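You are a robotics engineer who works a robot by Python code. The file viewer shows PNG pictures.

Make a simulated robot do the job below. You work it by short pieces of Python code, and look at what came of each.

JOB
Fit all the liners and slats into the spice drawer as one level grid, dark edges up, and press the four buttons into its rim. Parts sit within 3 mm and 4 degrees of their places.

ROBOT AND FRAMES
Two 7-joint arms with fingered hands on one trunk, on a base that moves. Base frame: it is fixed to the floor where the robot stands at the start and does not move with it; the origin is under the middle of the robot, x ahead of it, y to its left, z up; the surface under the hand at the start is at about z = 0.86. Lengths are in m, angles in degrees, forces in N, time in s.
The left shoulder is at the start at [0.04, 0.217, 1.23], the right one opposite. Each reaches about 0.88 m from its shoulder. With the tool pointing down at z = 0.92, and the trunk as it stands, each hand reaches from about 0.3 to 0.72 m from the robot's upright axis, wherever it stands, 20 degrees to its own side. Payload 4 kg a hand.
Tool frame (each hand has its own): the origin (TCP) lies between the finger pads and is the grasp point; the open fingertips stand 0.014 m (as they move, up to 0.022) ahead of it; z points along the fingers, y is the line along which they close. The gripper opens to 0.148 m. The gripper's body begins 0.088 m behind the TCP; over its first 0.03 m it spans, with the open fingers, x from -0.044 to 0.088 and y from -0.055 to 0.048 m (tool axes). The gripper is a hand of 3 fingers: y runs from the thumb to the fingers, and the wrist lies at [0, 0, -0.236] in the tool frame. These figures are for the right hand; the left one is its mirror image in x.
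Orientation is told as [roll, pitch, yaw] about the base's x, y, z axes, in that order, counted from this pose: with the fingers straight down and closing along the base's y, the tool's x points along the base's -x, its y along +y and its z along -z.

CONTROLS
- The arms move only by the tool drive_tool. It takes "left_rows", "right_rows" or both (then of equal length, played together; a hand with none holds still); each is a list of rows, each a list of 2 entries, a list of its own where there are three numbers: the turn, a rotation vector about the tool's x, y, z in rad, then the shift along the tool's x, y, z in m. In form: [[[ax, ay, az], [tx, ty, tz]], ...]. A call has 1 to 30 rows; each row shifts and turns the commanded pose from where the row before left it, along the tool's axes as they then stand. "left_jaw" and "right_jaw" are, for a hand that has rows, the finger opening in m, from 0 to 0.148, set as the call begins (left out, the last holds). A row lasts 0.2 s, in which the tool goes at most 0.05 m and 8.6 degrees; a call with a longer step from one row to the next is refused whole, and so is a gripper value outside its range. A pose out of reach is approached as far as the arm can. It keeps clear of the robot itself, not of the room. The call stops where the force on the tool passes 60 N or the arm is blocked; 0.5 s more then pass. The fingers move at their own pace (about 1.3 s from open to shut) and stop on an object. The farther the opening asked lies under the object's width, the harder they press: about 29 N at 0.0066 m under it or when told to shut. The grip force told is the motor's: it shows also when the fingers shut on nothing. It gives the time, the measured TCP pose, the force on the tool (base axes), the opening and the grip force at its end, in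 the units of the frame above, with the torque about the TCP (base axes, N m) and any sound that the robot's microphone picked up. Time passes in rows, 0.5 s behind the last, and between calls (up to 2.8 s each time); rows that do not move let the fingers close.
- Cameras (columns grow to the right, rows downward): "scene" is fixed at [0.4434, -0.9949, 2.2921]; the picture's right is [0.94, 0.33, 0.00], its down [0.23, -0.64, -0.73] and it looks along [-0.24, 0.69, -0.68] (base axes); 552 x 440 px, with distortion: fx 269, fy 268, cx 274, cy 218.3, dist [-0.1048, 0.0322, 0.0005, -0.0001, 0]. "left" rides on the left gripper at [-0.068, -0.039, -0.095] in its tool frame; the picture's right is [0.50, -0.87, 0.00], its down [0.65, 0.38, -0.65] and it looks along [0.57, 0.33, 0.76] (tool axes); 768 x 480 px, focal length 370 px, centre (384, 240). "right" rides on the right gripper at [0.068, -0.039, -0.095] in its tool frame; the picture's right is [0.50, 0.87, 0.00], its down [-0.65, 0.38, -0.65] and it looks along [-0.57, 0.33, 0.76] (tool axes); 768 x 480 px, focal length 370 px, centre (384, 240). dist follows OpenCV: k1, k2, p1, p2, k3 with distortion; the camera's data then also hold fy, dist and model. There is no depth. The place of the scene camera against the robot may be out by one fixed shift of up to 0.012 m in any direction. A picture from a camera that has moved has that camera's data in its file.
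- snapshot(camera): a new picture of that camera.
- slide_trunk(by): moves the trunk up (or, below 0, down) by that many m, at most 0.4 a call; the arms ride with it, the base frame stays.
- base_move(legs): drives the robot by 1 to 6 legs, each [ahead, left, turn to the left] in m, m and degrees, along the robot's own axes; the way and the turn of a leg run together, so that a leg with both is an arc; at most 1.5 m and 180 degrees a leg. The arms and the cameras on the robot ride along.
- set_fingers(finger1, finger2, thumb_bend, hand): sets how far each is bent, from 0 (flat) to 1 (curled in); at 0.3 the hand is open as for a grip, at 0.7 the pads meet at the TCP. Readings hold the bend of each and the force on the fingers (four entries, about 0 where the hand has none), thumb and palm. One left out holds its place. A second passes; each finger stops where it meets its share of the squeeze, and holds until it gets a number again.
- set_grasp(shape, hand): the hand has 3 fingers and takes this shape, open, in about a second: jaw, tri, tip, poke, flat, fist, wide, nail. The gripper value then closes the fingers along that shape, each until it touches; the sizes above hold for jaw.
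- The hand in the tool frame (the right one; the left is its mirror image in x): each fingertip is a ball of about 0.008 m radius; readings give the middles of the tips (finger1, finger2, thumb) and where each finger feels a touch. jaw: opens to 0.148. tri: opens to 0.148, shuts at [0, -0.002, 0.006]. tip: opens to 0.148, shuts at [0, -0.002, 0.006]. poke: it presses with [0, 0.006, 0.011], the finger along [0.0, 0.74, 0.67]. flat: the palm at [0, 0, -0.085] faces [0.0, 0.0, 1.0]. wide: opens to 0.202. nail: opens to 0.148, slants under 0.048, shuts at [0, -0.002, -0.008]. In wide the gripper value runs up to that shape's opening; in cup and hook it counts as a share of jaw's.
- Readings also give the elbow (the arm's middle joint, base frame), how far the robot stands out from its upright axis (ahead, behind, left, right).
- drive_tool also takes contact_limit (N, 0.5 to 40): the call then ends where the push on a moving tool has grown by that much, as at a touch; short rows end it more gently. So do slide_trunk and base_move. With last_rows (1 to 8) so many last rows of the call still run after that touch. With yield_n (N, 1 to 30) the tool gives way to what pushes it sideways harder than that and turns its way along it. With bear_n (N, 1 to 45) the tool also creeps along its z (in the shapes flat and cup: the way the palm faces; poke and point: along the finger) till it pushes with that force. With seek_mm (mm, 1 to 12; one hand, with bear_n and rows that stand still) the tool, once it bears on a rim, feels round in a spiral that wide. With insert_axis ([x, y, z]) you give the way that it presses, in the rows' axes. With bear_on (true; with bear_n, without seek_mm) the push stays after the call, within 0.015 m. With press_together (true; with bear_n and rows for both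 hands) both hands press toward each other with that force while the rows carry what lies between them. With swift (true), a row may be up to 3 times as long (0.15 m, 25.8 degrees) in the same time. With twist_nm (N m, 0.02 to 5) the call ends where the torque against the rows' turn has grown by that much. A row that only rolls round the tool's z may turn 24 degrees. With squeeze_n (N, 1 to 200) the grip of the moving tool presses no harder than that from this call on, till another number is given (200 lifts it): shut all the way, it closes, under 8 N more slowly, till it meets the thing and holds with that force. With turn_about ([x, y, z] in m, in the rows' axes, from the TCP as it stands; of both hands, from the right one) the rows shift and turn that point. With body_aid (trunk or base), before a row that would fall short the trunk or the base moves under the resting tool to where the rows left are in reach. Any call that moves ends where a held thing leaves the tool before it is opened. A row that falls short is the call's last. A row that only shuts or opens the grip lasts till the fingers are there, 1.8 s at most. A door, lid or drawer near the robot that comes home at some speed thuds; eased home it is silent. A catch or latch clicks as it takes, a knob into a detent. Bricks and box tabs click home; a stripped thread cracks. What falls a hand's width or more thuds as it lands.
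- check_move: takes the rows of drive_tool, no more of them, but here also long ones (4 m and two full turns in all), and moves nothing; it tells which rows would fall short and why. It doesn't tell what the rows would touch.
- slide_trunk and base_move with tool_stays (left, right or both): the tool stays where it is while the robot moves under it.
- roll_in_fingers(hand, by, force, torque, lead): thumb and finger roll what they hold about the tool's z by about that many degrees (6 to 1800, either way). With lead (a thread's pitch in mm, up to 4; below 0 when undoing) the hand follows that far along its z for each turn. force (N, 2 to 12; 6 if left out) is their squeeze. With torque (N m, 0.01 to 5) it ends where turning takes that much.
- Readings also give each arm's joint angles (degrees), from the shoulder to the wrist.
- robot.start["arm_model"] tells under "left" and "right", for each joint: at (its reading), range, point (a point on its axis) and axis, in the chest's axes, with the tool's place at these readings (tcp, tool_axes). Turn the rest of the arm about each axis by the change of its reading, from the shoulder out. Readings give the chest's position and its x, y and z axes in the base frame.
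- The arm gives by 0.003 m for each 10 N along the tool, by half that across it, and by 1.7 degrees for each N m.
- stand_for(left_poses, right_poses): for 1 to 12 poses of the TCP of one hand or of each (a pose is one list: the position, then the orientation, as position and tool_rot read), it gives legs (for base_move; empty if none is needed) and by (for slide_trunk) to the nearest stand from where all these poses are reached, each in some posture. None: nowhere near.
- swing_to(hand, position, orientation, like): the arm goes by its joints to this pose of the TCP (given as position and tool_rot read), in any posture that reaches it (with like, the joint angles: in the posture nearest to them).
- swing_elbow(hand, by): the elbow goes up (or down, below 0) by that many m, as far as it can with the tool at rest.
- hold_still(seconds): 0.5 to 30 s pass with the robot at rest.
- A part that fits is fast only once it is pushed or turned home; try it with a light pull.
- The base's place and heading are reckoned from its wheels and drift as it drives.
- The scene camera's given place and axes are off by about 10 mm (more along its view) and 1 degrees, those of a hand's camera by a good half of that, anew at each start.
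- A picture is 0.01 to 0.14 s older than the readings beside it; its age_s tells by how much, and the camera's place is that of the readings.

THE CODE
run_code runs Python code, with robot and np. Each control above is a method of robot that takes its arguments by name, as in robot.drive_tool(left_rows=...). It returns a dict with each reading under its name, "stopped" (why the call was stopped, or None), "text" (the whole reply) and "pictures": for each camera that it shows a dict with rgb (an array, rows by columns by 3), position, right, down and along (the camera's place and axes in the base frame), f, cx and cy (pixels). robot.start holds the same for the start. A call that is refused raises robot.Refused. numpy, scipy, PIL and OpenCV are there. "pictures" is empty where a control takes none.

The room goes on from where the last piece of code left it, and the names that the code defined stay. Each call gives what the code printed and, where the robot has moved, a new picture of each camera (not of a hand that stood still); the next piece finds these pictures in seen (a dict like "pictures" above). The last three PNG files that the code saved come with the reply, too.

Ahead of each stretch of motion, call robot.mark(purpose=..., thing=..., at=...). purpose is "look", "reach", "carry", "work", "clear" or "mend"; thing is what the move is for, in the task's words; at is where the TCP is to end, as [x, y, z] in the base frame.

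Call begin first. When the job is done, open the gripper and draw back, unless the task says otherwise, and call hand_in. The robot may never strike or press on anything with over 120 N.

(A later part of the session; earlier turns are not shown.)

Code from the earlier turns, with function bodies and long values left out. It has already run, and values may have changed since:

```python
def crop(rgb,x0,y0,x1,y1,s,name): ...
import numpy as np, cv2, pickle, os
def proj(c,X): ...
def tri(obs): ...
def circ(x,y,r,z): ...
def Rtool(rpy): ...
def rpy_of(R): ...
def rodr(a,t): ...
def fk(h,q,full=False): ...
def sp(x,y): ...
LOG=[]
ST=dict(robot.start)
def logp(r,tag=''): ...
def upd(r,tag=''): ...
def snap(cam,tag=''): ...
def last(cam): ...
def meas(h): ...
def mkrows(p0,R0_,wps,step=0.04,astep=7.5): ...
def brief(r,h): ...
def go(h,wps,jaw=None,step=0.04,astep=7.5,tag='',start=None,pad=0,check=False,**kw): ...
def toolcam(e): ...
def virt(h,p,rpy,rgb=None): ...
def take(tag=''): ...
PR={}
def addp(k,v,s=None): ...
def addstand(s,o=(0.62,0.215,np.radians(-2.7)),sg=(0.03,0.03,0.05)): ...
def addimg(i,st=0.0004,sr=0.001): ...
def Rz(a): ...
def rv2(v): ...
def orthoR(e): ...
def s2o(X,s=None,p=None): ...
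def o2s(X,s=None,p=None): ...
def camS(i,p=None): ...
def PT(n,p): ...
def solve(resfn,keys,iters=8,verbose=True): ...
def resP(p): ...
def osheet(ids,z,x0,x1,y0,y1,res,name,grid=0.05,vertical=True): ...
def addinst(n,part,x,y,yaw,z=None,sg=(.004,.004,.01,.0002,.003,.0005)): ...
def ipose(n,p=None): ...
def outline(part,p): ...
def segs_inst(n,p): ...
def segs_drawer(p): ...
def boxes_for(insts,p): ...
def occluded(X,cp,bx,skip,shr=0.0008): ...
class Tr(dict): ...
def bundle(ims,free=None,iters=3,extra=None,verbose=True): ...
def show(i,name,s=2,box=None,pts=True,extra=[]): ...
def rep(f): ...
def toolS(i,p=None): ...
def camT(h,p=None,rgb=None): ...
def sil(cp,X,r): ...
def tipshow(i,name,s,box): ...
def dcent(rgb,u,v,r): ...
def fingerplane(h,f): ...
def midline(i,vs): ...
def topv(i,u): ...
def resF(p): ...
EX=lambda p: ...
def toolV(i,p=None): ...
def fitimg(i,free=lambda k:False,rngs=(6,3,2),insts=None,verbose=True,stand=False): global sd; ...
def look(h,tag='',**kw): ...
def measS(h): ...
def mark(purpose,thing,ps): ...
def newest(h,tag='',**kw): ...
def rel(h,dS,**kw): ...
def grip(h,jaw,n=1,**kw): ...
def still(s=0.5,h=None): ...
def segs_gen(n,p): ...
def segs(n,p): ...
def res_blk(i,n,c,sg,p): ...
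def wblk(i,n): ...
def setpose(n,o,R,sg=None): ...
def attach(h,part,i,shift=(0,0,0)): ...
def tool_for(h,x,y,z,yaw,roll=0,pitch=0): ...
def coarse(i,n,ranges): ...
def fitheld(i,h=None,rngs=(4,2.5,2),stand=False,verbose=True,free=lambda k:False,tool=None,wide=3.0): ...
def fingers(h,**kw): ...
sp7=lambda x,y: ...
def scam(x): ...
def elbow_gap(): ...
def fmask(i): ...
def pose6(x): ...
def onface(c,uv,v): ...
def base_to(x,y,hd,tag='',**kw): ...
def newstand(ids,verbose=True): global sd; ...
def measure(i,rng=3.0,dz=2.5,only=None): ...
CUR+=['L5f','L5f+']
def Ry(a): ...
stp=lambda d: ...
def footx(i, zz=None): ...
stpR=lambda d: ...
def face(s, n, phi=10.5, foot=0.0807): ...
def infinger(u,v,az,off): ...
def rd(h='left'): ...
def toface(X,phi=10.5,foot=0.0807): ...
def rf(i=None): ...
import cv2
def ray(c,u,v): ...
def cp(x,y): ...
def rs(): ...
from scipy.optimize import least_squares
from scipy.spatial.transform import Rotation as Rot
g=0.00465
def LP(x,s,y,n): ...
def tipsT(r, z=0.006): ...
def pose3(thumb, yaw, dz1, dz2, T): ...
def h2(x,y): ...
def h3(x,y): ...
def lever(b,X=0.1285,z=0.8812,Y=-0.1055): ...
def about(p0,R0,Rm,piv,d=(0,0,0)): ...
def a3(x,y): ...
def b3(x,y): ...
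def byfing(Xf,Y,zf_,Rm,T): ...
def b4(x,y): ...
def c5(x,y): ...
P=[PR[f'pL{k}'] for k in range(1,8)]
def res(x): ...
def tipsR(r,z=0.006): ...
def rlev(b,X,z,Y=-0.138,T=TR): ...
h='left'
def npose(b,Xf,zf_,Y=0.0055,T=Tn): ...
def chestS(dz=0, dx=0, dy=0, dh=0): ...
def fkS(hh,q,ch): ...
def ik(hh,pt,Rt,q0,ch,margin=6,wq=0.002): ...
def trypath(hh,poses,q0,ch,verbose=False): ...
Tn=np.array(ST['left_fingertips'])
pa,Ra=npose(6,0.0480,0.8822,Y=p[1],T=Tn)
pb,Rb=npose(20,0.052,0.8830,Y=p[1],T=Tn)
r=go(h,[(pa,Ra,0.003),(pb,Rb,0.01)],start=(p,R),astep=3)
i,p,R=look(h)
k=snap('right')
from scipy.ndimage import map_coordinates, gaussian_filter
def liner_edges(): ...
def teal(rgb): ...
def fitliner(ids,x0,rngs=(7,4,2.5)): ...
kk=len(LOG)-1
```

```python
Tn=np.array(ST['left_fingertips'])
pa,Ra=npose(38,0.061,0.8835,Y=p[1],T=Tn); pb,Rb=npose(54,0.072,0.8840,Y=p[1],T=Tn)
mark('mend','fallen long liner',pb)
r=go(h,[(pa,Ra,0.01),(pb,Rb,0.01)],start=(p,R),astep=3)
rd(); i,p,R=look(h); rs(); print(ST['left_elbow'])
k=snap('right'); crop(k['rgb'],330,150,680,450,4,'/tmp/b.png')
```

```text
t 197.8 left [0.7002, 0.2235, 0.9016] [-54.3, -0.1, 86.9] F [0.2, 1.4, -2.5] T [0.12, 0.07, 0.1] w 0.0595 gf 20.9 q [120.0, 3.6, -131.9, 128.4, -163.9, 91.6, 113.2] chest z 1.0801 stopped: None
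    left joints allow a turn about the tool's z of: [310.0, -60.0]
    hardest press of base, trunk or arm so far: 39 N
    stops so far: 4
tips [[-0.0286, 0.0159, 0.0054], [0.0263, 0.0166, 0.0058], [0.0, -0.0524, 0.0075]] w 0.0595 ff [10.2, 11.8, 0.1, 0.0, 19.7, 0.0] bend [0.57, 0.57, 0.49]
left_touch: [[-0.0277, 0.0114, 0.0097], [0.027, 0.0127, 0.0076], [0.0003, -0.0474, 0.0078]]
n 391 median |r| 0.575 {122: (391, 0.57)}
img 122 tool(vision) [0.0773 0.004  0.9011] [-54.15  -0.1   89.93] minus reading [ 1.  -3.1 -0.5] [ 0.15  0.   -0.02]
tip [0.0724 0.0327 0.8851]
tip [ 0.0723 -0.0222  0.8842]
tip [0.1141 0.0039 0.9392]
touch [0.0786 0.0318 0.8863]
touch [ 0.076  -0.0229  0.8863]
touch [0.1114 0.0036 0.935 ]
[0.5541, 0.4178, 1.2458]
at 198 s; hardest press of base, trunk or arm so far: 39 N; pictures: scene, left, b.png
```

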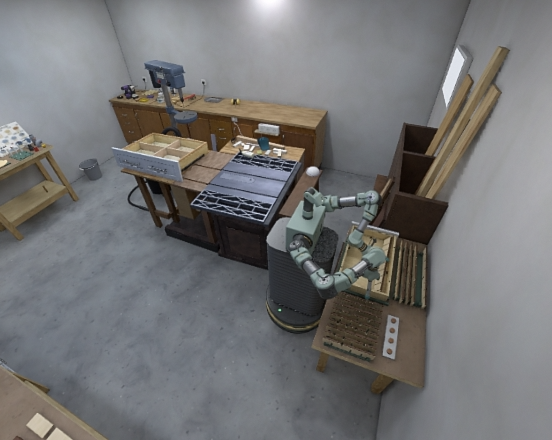

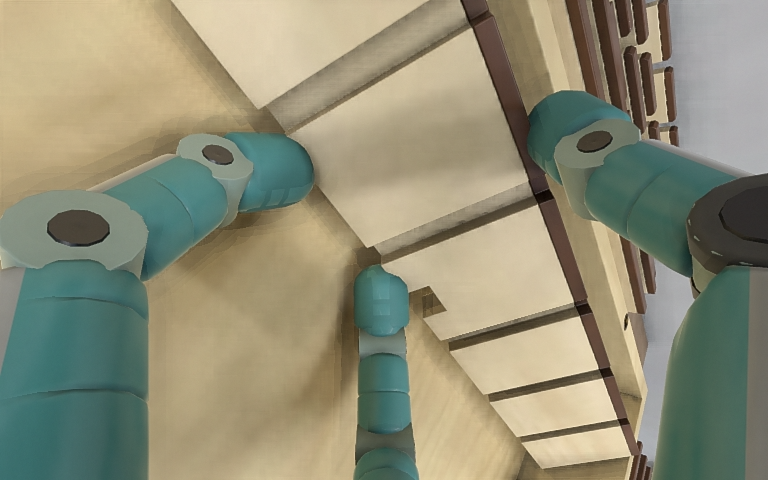

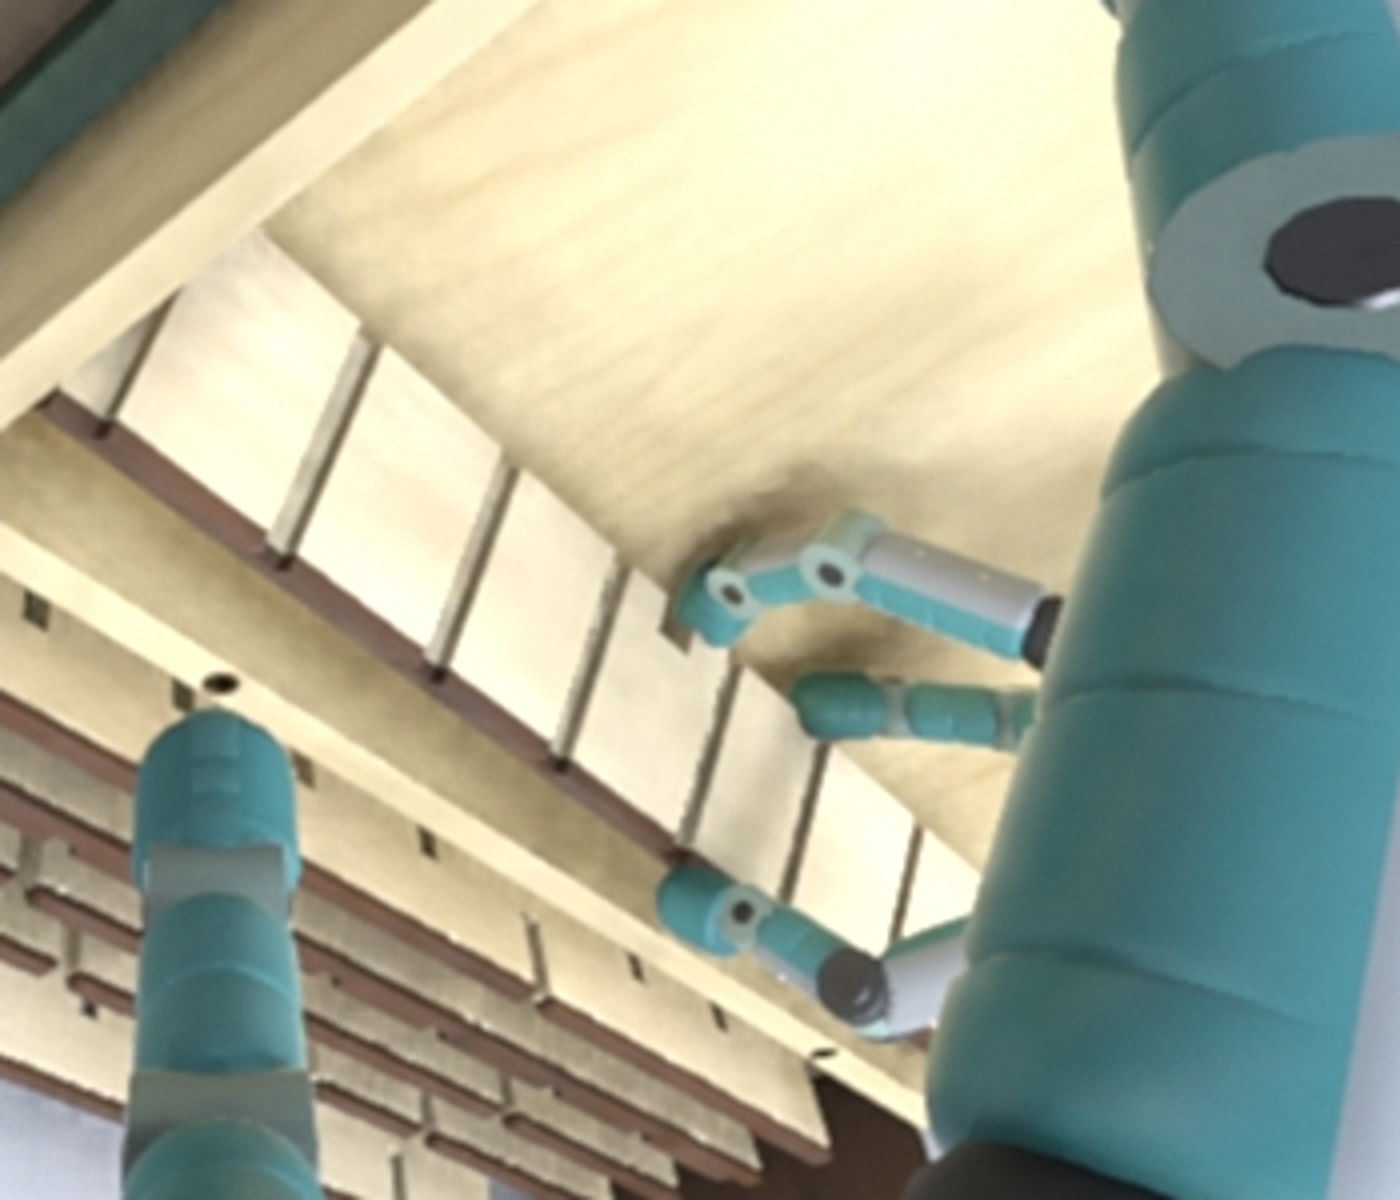

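```python
kk=len(LOG)-1; fitimg(kk,verbose=False)
x=fitliner([i,kk],[0.086,0,0.8835,np.radians(52),0,0],rngs=(9,6,4,2.5))
def inl(X,x):
    Rm=Rot.from_euler('yxz',[-x[3],x[4],x[5]]).as_matrix(); return np.round(Rm.T@(X-x[:3]),4)
for t in np.array(ST['left_fingertips']): print(inl(p+R@t,x))
```

```text
n 258 med 0.34 foot [8.500e-02 4.000e-04 8.811e-01] phi,pitch,yaw [56.24 -0.22 -1.91]
   foot- [ 0.0772 -0.2355  0.882 ]   foot+ [0.0929 0.2363 0.8802]   top- [ 0.1104 -0.2394  0.9319]   top+ [0.1263 0.2384 0.9301]
[-0.0041  0.0318  0.0136]
[-0.0041 -0.0231  0.0116]
[0.0644 0.0043 0.0082]
at 198 s; hardest press of base, trunk or arm so far: 39 N; pictures: none, as the robot has not moved
```

```python
ctr=np.array([0.095,0.004,0.905])
pa,Ra=about(p,R,Rz(np.radians(1.9)),ctr,(0.014,0.0005,0.0003))
pb=pa+np.array([0.007,0,0])
mark('mend','fallen long liner',pb)
r=go(h,[(pa,Ra,0.008),(pb,Ra,0.0035)],start=(p,R),astep=3)
rd(); i,p,R=look(h); rs()
k=snap('right'); kk=len(LOG)-1; fitimg(kk,verbose=False); crop(k['rgb'],330,150,680,450,4,'/tmp/b.png')
x=fitliner([i,kk],[0.106,0,0.8812,np.radians(56),0,0],rngs=(9,6,4,2.5))
for t in np.array(ST['left_fingertips']): print(inl(p+R@t,x))
```

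```text
t 199.1 left [0.7195, 0.223, 0.9041] [-54.1, -0.1, 88.7] F [-0.8, -0.1, -1.5] T [0.02, 0.01, 0.11] w 0.0595 gf 20.6 q [119.4, 4.3, -131.3, 124.2, -161.5, 89.5, 111.0] chest z 1.0793 stopped: None
    left joints allow a turn about the tool's z of: [300.0, -60.0]
    hardest press of base, trunk or arm so far: 39 N
    stops so far: 4
tips [[-0.0274, 0.0163, 0.0048], [0.0269, 0.0166, 0.0063], [0.0, -0.0524, 0.0075]] w 0.0595 ff [10.6, 11.2, 0.0, 0.0, 19.7, 0.0] bend [0.57, 0.57, 0.49]
left_touch: [[-0.0281, 0.0116, 0.0121], [0.0263, 0.011, 0.0054], [-0.0004, -0.0477, 0.0083]]
n 387 median |r| 1.220 {124: (387, 1.22)}
img 124 tool(vision) [0.0956 0.0047 0.9032] [-54.09  -0.11  91.65] minus reading [-0.  -3.  -0.9] [ 0.01 -0.01 -0.1 ]
tip [0.0892 0.0319 0.8873]
tip [ 0.0918 -0.0223  0.886 ]
tip [0.1324 0.0056 0.9413]
touch [0.0978 0.0329 0.8868]
touch [ 0.0943 -0.0217  0.8911]
touch [0.1303 0.006  0.937 ]
n 285 med 0.25 foot [ 1.046e-01 -8.000e-04  8.826e-01] phi,pitch,yaw [56.32 -1.4  -0.61]
   foot- [ 0.1021 -0.2367  0.8884]   foot+ [0.1071 0.2351 0.8769]   top- [ 0.1354 -0.2389  0.9384]   top+ [0.1405 0.239  0.9267]
[-0.0042  0.0324  0.0162]
[-0.0046 -0.0217  0.0121]
[0.0643 0.0053 0.0095]
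at 199 s; hardest press of base, trunk or arm so far: 39 N; pictures: scene, left, b.png
```

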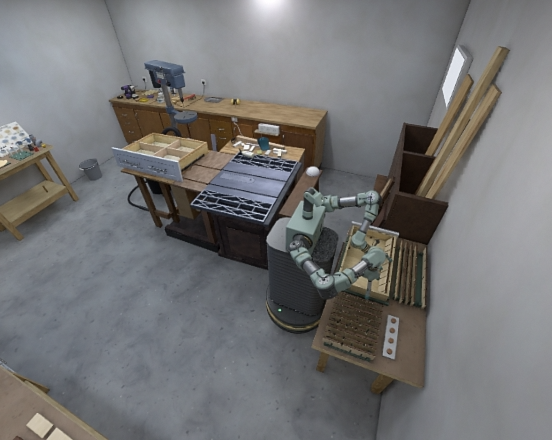

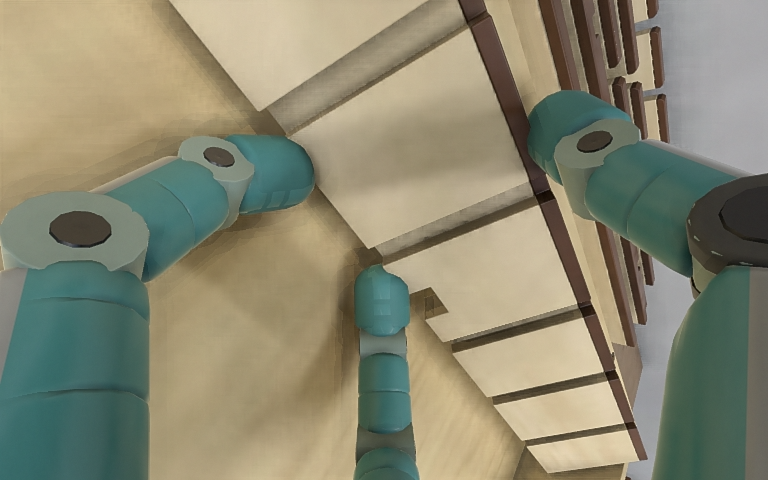

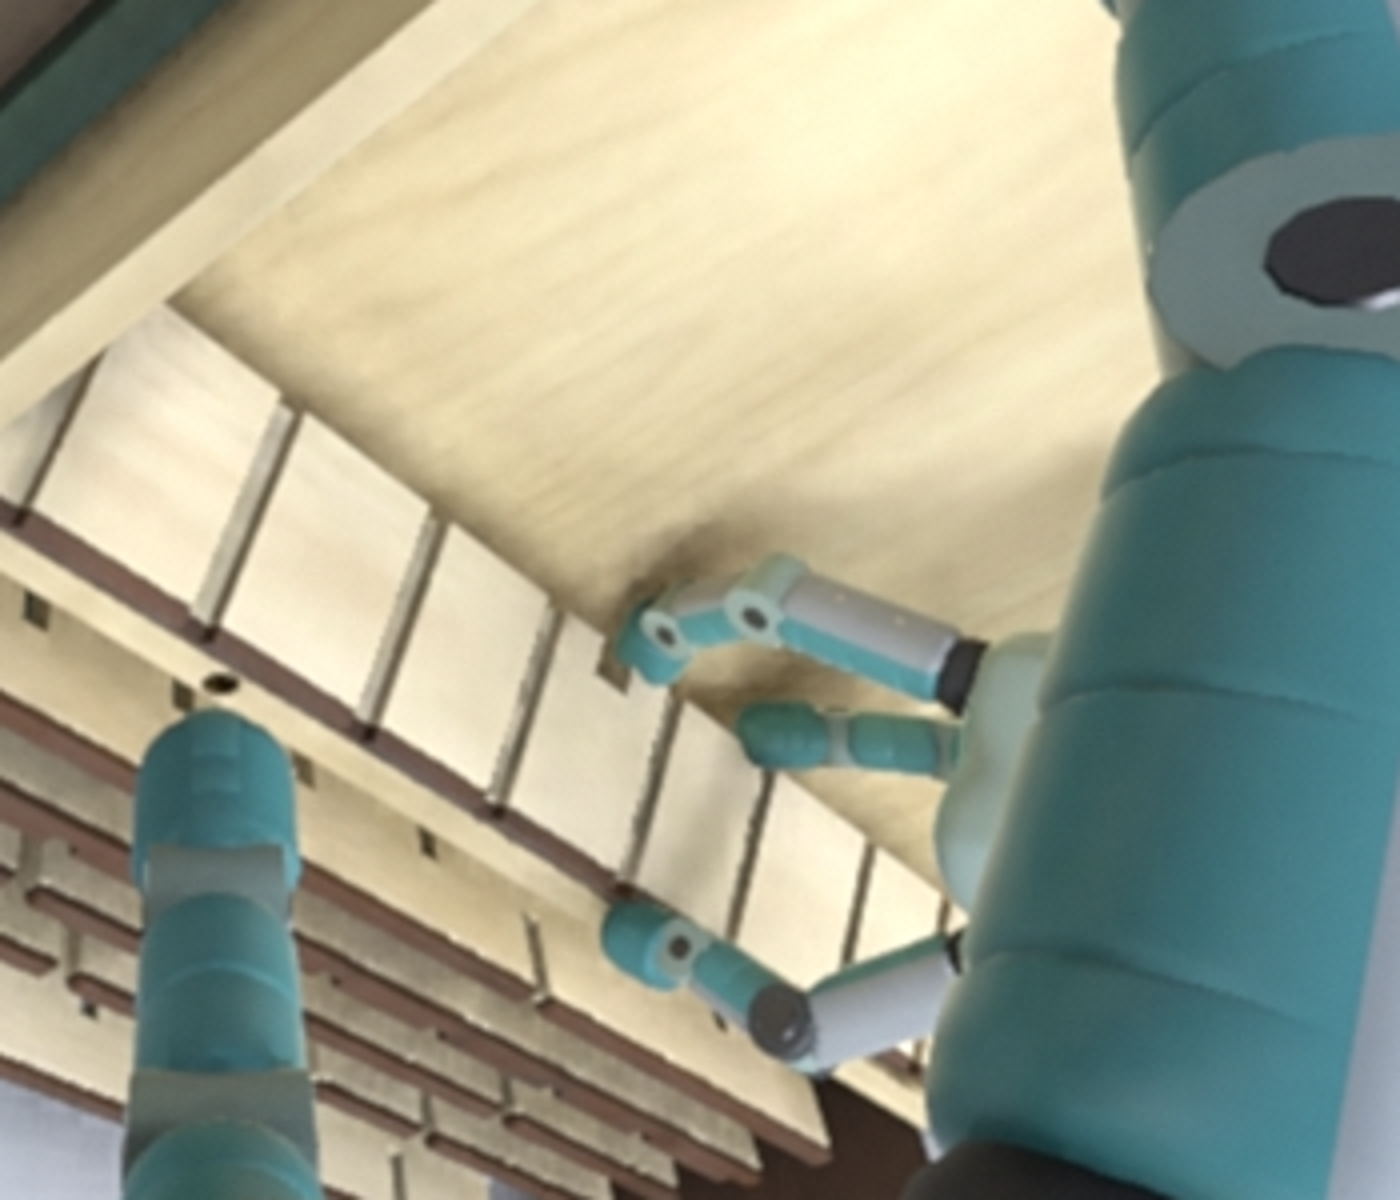

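```python
mark('mend','fallen long liner',p)
r=fingers(h,thumb_bend=0.1)
rd(); i,p,R=look(h); rs()
k=snap('right'); kk=len(LOG)-1; fitimg(kk,verbose=False); crop(k['rgb'],330,150,680,450,4,'/tmp/b.png')
```

```text
t 200.4 left [0.7187, 0.2217, 0.9033] [-54.0, -0.2, 88.3] F [-1.2, -1.2, -4.2] T [0.05, 0.08, -0.05] w 0.1037 gf 2.1 q [119.3, 4.4, -131.4, 124.1, -161.6, 89.3, 110.8] chest z 1.0793 stopped: None
    hardest press of base, trunk or arm so far: 39 N
    stops so far: 4
   tips [[-0.0283, 0.0164, 0.0045], [0.0257, 0.0159, 0.0068], [0.0009, -0.099, -0.0033]] ff [0.1, 4.0, 0.0, 0.1, 0.1, 0.1] bend [0.57, 0.58, 0.32] [None, [0.0263, 0.0123, 0.016], None]
tips [[-0.0283, 0.0164, 0.0045], [0.0257, 0.0159, 0.0068], [0.0009, -0.099, -0.0033]] w 0.1037 ff [0.1, 4.0, 0.0, 0.1, 0.1, 0.1] bend [0.57, 0.58, 0.32]
left_touch: [-, [0.0263, 0.0123, 0.016], -]
n 1159 median |r| 0.801 {126: (1159, 0.8)}
img 126 tool(vision) [0.097  0.0037 0.9022] [-54.1   -0.18  91.48] minus reading [ 2.1 -2.6 -1.1] [-0.1   0.02  0.13]
tip [0.0903 0.0319 0.8863]
tip [ 0.0939 -0.022   0.8852]
tip [0.1524 0.004  0.9843]
touch [ 0.1034 -0.0224  0.8827]
at 201 s; hardest press of base, trunk or arm so far: 39 N; pictures: scene, left, b.png
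```

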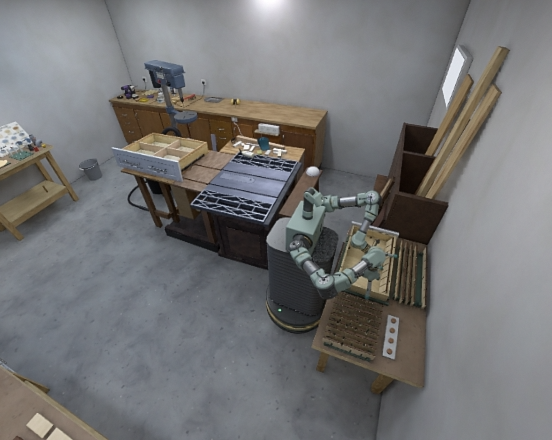

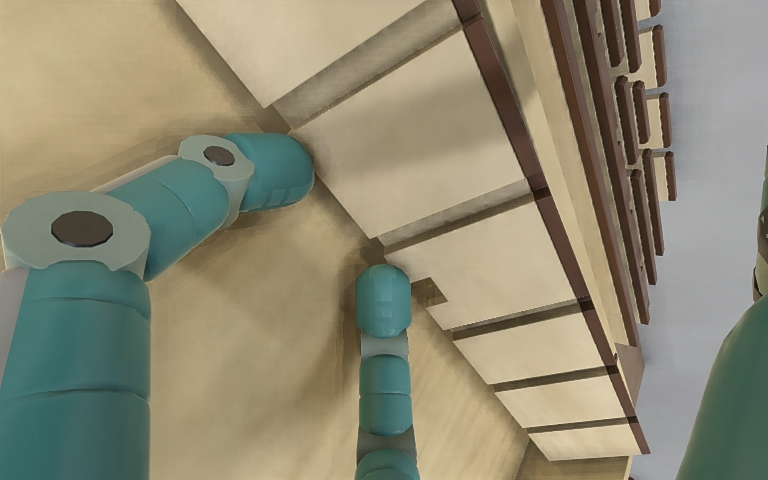

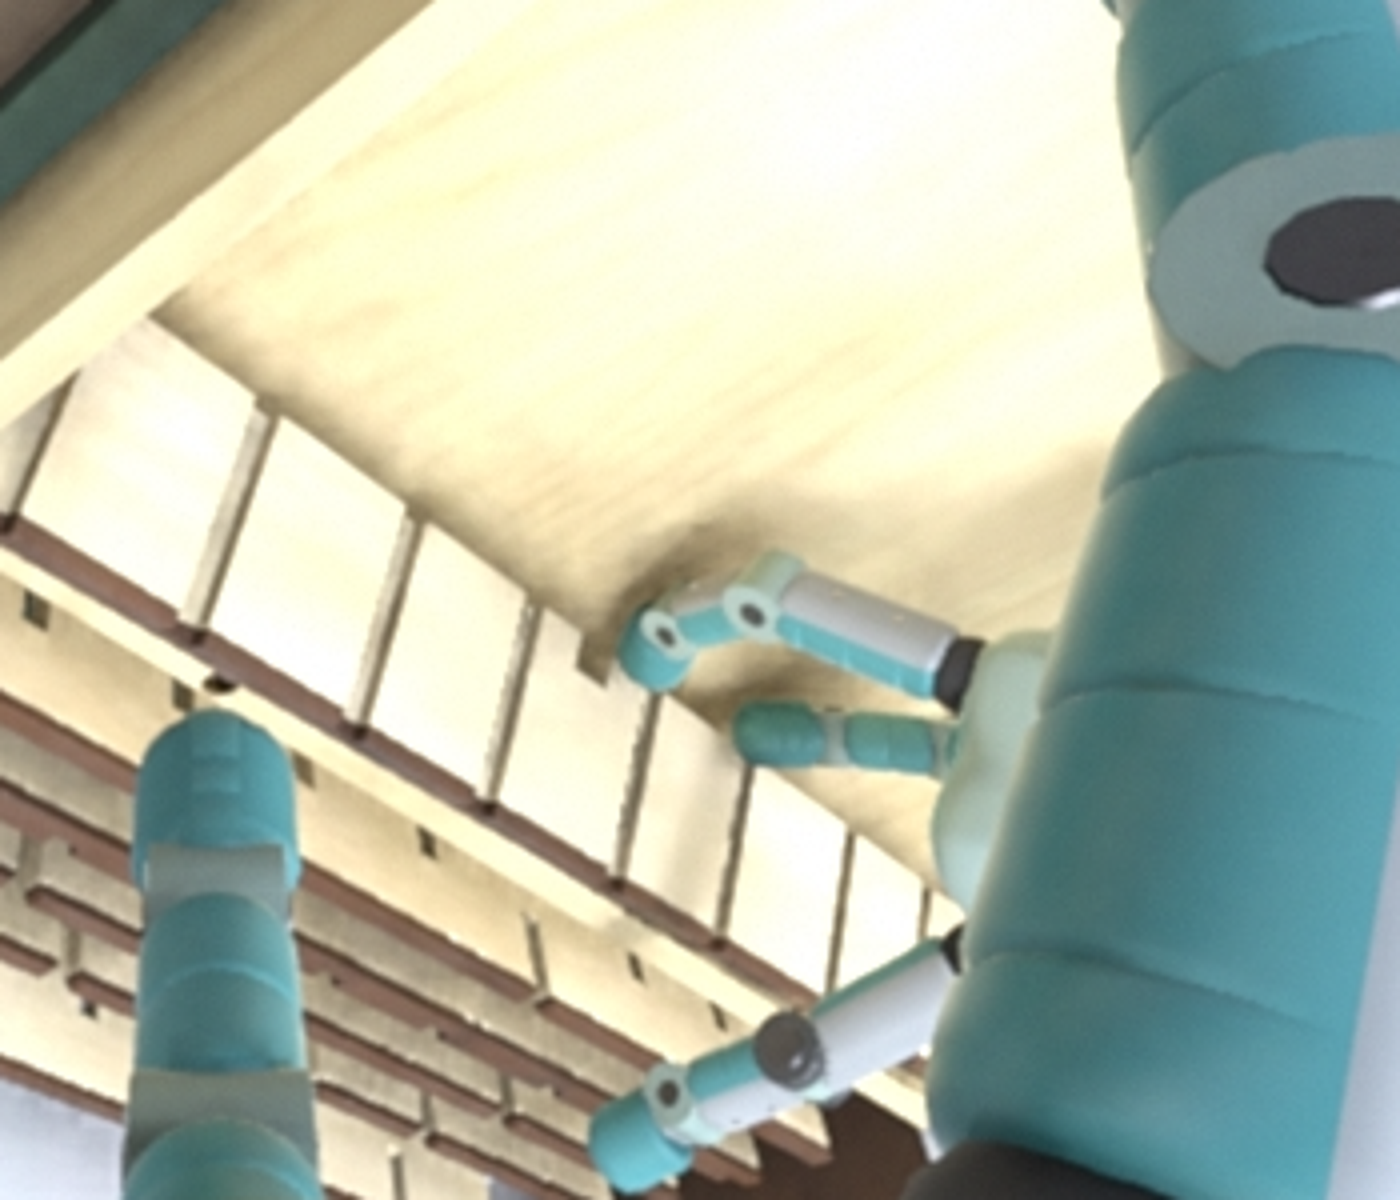

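```python
fitimg(i,rngs=(5,3,2))
p,R=toolV(i)
x=fitliner([i,kk],[0.109,0,0.879,np.radians(58),-0.02,-0.01],rngs=(9,6,4,2.5))
for t in np.array(ST['left_fingertips']): print(np.round(p+R@t,4),inl(p+R@t,x))
print(inl(p+R@np.array(ST['left_touch'][1]),x))
show(i,'/tmp/a.png')
```

```text
n 1190 median |r| 0.642 {126: (1190, 0.64)}
img 126 tool(vision) [0.0975 0.0034 0.902 ] [-54.13  -0.17  91.47] minus reading [ 2.6 -2.9 -1.3] [-0.13  0.03  0.12]
n 278 med 0.43 foot [ 0.1113 -0.0009  0.8787] phi,pitch,yaw [61.61 -1.76  0.19]
   foot- [ 0.1121 -0.2368  0.886 ]   foot+ [0.1105 0.235  0.8715]   top- [ 0.1406 -0.2381  0.9389]   top+ [0.139  0.2397 0.9242]
[0.0908 0.0316 0.8862] [-0.0022  0.0324  0.0219]
[ 0.0944 -0.0223  0.8851] [-0.0031 -0.0215  0.0177]
[0.1529 0.0037 0.9842] [0.1126 0.0013 0.0136]
[-0.0007 -0.0218  0.008 ]
at 201 s; hardest press of base, trunk or arm so far: 39 N; pictures: a.png
```

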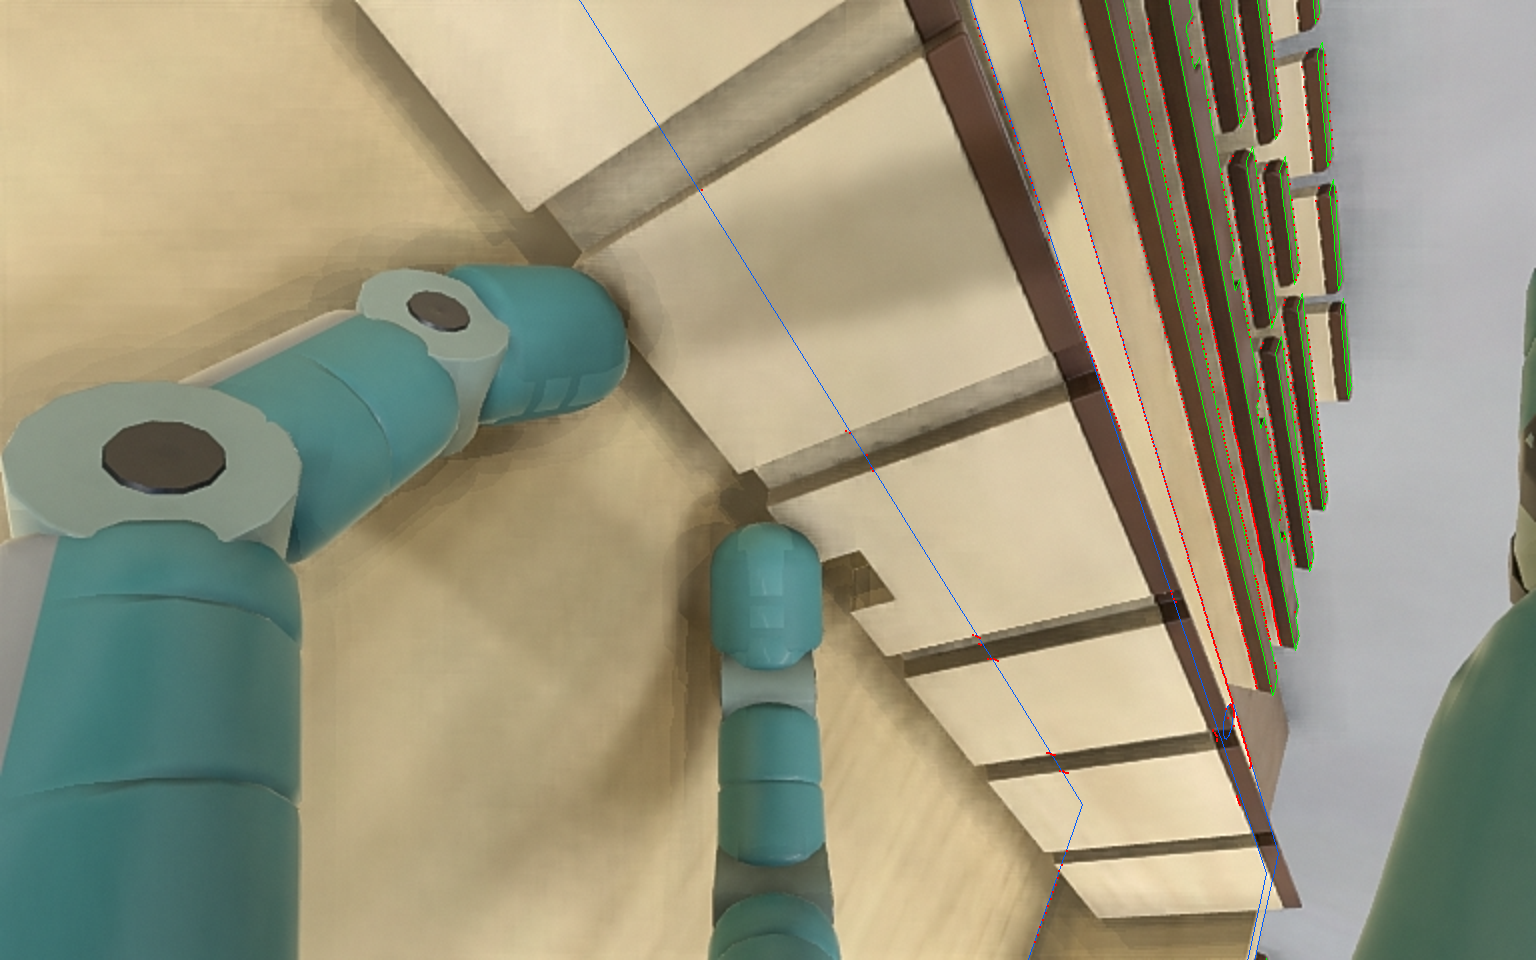

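```python
Tn=np.array(ST['left_fingertips'])
pa,Ra=npose(48,0.0915,0.8825,Y=0.0045,T=Tn); pb,Rb=npose(36,0.0895,0.8820,Y=0.0045,T=Tn)
mark('mend','fallen long liner',pb)
r=go(h,[(pa,Ra,0.002),(pb,Rb,0.004)],start=(p,R),astep=3)
rd(); i,p,R=look(h); rs()
k=snap('right'); kk=len(LOG)-1; fitimg(kk,verbose=False); crop(k['rgb'],330,150,680,450,4,'/tmp/b.png')
x=fitliner([i,kk],[0.111,0,0.8735,np.radians(61),-0.008,0],rngs=(12,9,6,4,2.5))
```

```text
t 201.4 left [0.7219, 0.2223, 0.9039] [-54.0, 0.1, 88.4] F [-0.4, -0.6, -0.5] T [-0.02, -0.02, -0.02] w 0.1159 gf 0.0 q [119.3, 4.4, -131.2, 124.0, -161.6, 89.4, 110.7] chest z 1.0793 stopped: stopped in row 2 (left hand): the held thing left the tool; the commanded pose is now the measured one
    left joints allow a turn about the tool's z of: [300.0, -70.0]
    hardest press of base, trunk or arm so far: 39 N
    stops so far: 4
    stopped in row 2 (left hand): the held thing left the tool; the commanded pose is now the measured one
tips [[-0.0276, 0.0155, 0.006], [0.0273, 0.0157, 0.0056], [0.0004, -0.1098, -0.0107]] w 0.1159 ff [0.1, 0.0, 0.1, 0.0, 0.0, 0.1] bend [0.57, 0.57, 0.11]
n 1329 median |r| 0.502 {128: (1329, 0.5)}
img 128 tool(vision) [0.0986 0.0031 0.9029] [-5.414e+01 -8.000e-02  9.155e+01] minus reading [ 0.5 -4.  -1. ] [-0.14 -0.18  0.1 ]
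tip [0.0937 0.0306 0.8869]
tip [ 0.0947 -0.0243  0.8869]
tip [0.1543 0.0041 0.9982]
n 275 med 0.32 foot [ 1.121e-01 -1.000e-04  8.710e-01] phi,pitch,yaw [62.22  0.07  0.13]
   foot- [ 0.1127 -0.2361  0.8707]   foot+ [0.1116 0.2359 0.8713]   top- [ 0.1406 -0.2391  0.9238]   top+ [0.1395 0.2389 0.9244]
at 201 s; hardest press of base, trunk or arm so far: 39 N; pictures: scene, left, b.png
```

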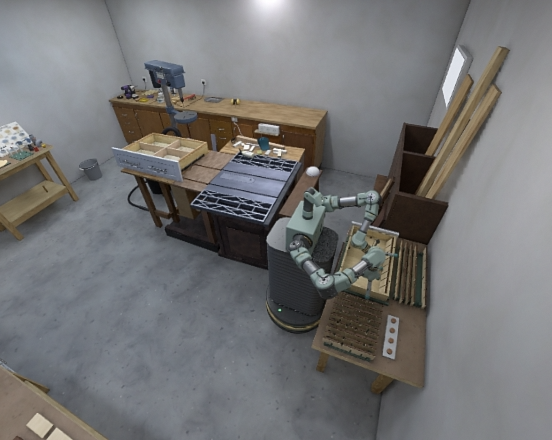

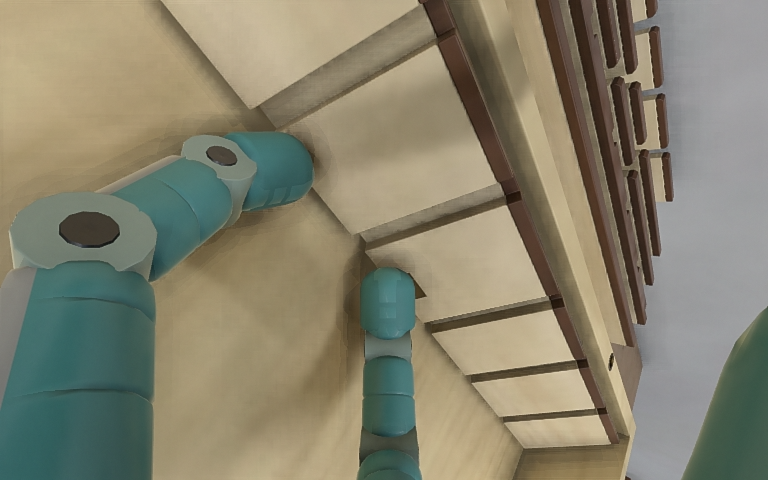

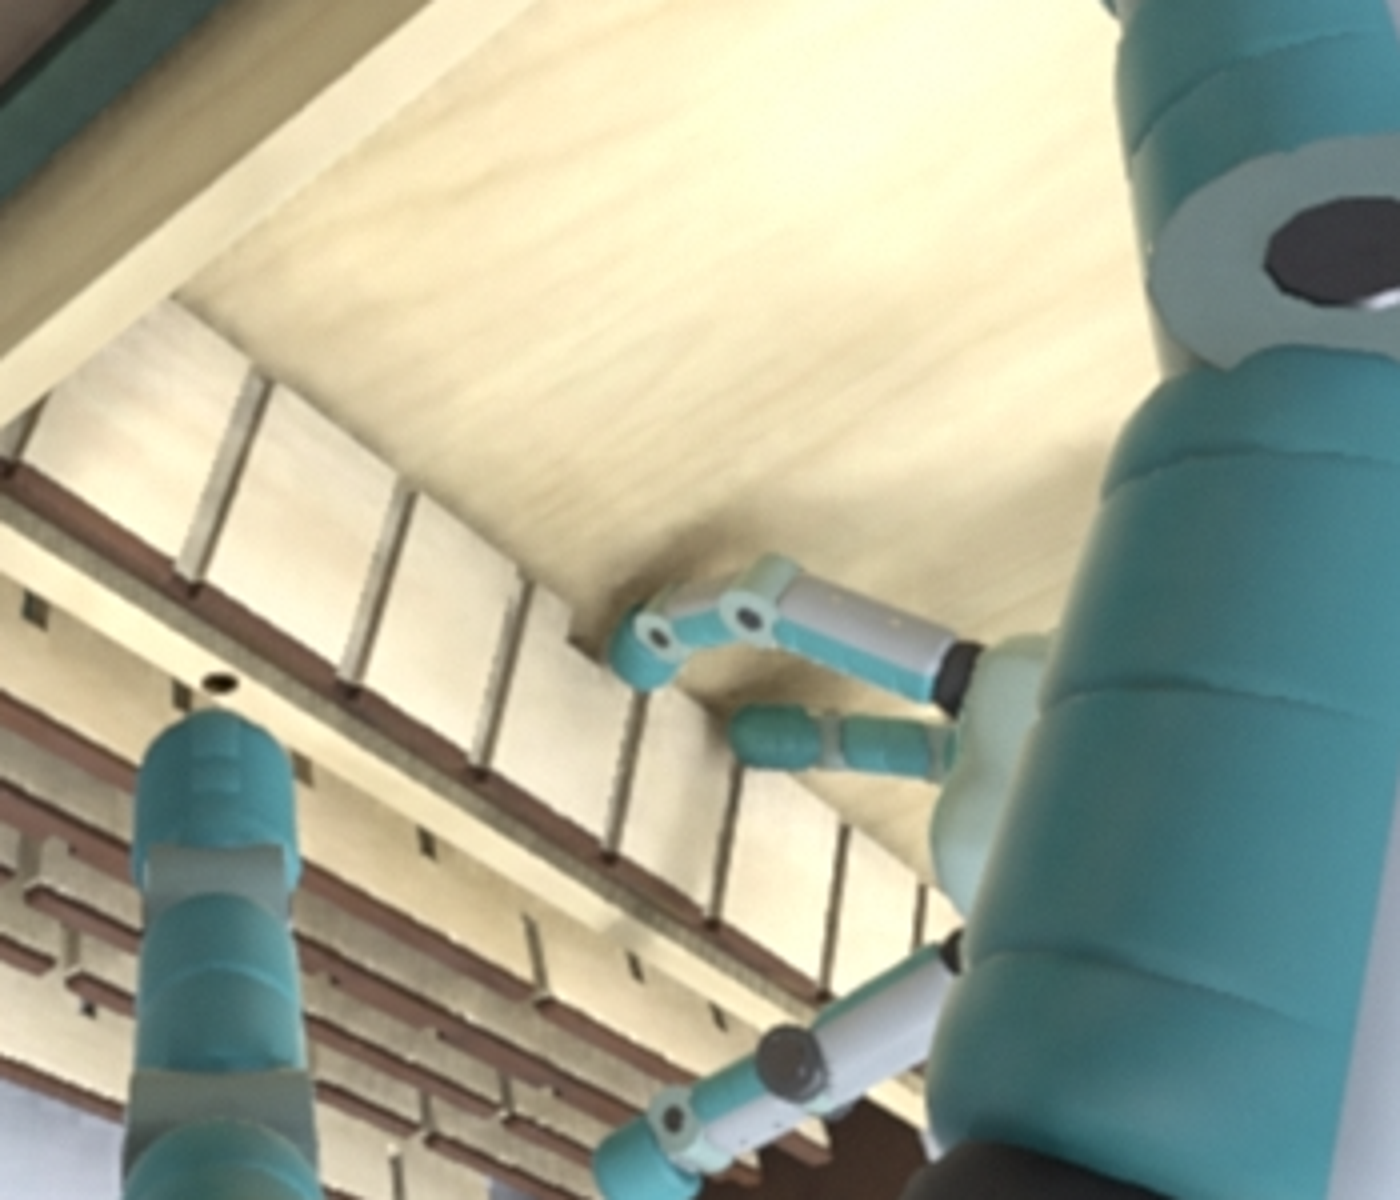

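```python
Tn=np.array(ST['left_fingertips'])
pa,Ra=npose(48,0.094,0.8830,Y=0.0052,T=Tn); pb,Rb=npose(33,0.1235,0.8825,Y=0.0052,T=Tn)
mark('work','long liner',pb)
r=go(h,[(pa,Ra,0.004),(pb,Rb,0.004)],start=(p,R),astep=3,contact_limit=7)
rd(); i,p,R=look(h); rs()
k=snap('right'); kk=len(LOG)-1; fitimg(kk,verbose=False); crop(k['rgb'],330,150,680,450,4,'/tmp/b.png')
```

```text
t 204.6 left [0.7529, 0.2224, 0.8994] [-32.9, 0.0, 86.8] F [-3.4, 0.5, -0.4] T [0.0, 0.08, -0.04] w 0.1124 gf 2.0 q [117.5, 12.4, -123.7, 105.6, -125.7, 68.8, 81.4] chest z 1.0787 stopped: None
    left joints allow a turn about the tool's z of: [270.0, -130.0]
    hardest press of base, trunk or arm so far: 39 N
    stops so far: 4
tips [[-0.0276, 0.0155, 0.006], [0.0281, 0.0176, 0.0075], [-0.0001, -0.1069, -0.0092]] w 0.1124 ff [2.0, 2.1, 0.0, 0.1, 0.0, 0.1] bend [0.57, 0.56, 0.27]
left_touch: [[-0.0298, 0.0123, 0.0151], [0.0296, 0.0146, 0.018], -]
n 820 median |r| 0.867 {130: (820, 0.87)}
img 130 tool(vision) [0.1298 0.0082 0.8983] [-32.95   0.15  90.01] minus reading [ 0.7 -0.7 -1.1] [-0.05  0.15  0.17]
tip [0.12   0.0357 0.8848]
tip [ 0.1191 -0.02    0.8825]
tip [0.2145 0.0085 0.9642]
touch [0.1276 0.0379 0.8789]
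touch [ 0.1273 -0.0215  0.8753]
at 205 s; hardest press of base, trunk or arm so far: 39 N; pictures: scene, left, b.png
```

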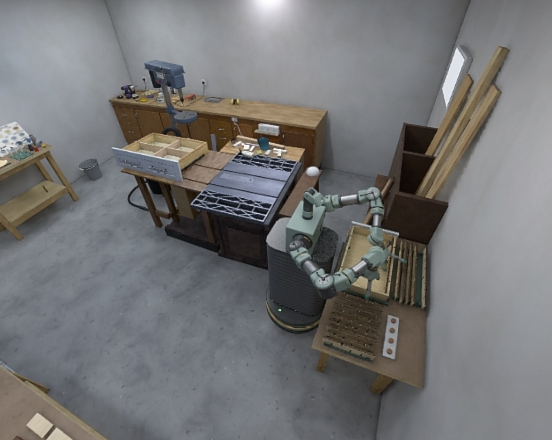

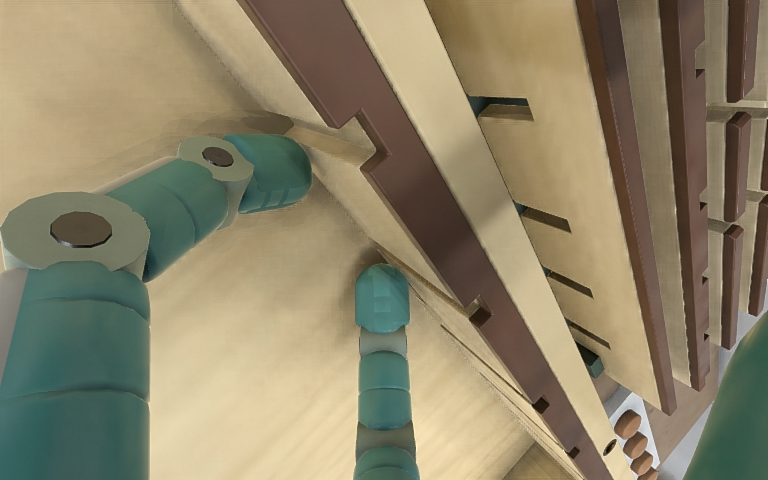

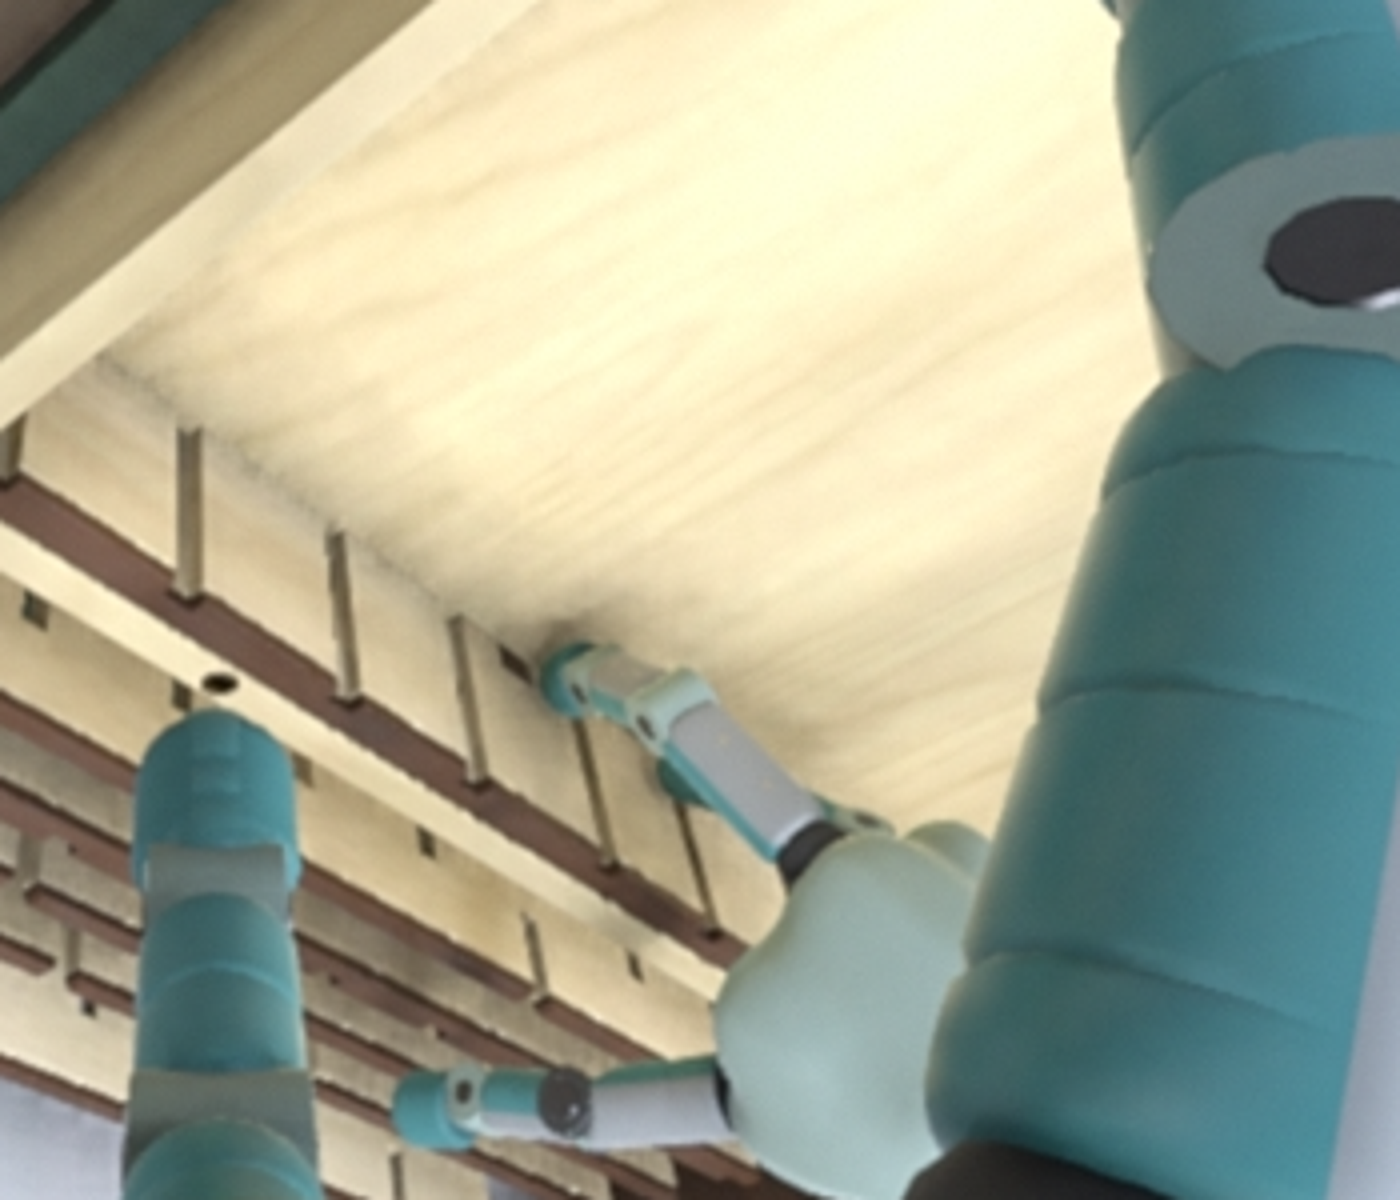

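```python
addinst('P5','L5',0.1338,0,np.pi/2,z=PR['zr']-0.0003)
CUR.append('P5')
f=fitimg(kk,free=lambda n:n.startswith('P5') or n.startswith(f'i{kk}_'))
print({n:round(PR['P5.'+n],4) for n in ('x','y','yaw','dz','roll','pitch')},ipose('P5')[0])
sc=snap('scene'); crop(sc['rgb'],250,170,400,350,7,'/tmp/a.png')
crop(LOG[52]['rgb'],0,230,330,480,4,'/tmp/b.png')
print([ (k,LOG[k]['base']) for k in range(0,45) if LOG[k]['cam']=='scene'])
```

```text
n 1374 median |r| 0.152 {131: (1374, 0.15)}
img 131 tool(vision) [ 0.0016 -0.2983  1.047 ] [ 0.35  0.03 15.33] minus reading [ 0.8 -0.1  0.3] [-0.05 -0.07 -0.02]
{'x': 0.1337, 'y': 0.0019, 'yaw': 0.033, 'dz': 0.0065, 'roll': -0.0, 'pitch': -0.0} [0.13374004 0.00186831 0.93136103]
[(0, [0.0025, 0.0009, 0.2]), (3, [0.2231, 0.2346, -2.6]), (6, [0.2231, 0.2346, -2.6]), (10, [0.2052, 0.2186, -28.9]), (13, [0.1771, 0.227, -55.4]), (16, [0.1772, 0.227, -55.4]), (19, [0.1772, 0.227, -55.4]), (23, [0.1772, 0.227, -55.4]), (26, [0.1772, 0.227, -55.4]), (31, [0.1771, 0.227, -55.4]), (34, [0.1772, 0.227, -55.4]), (38, [0.1772, 0.227, -55.4])]
at 205 s; hardest press of base, trunk or arm so far: 39 N; pictures: a.png, b.png
```

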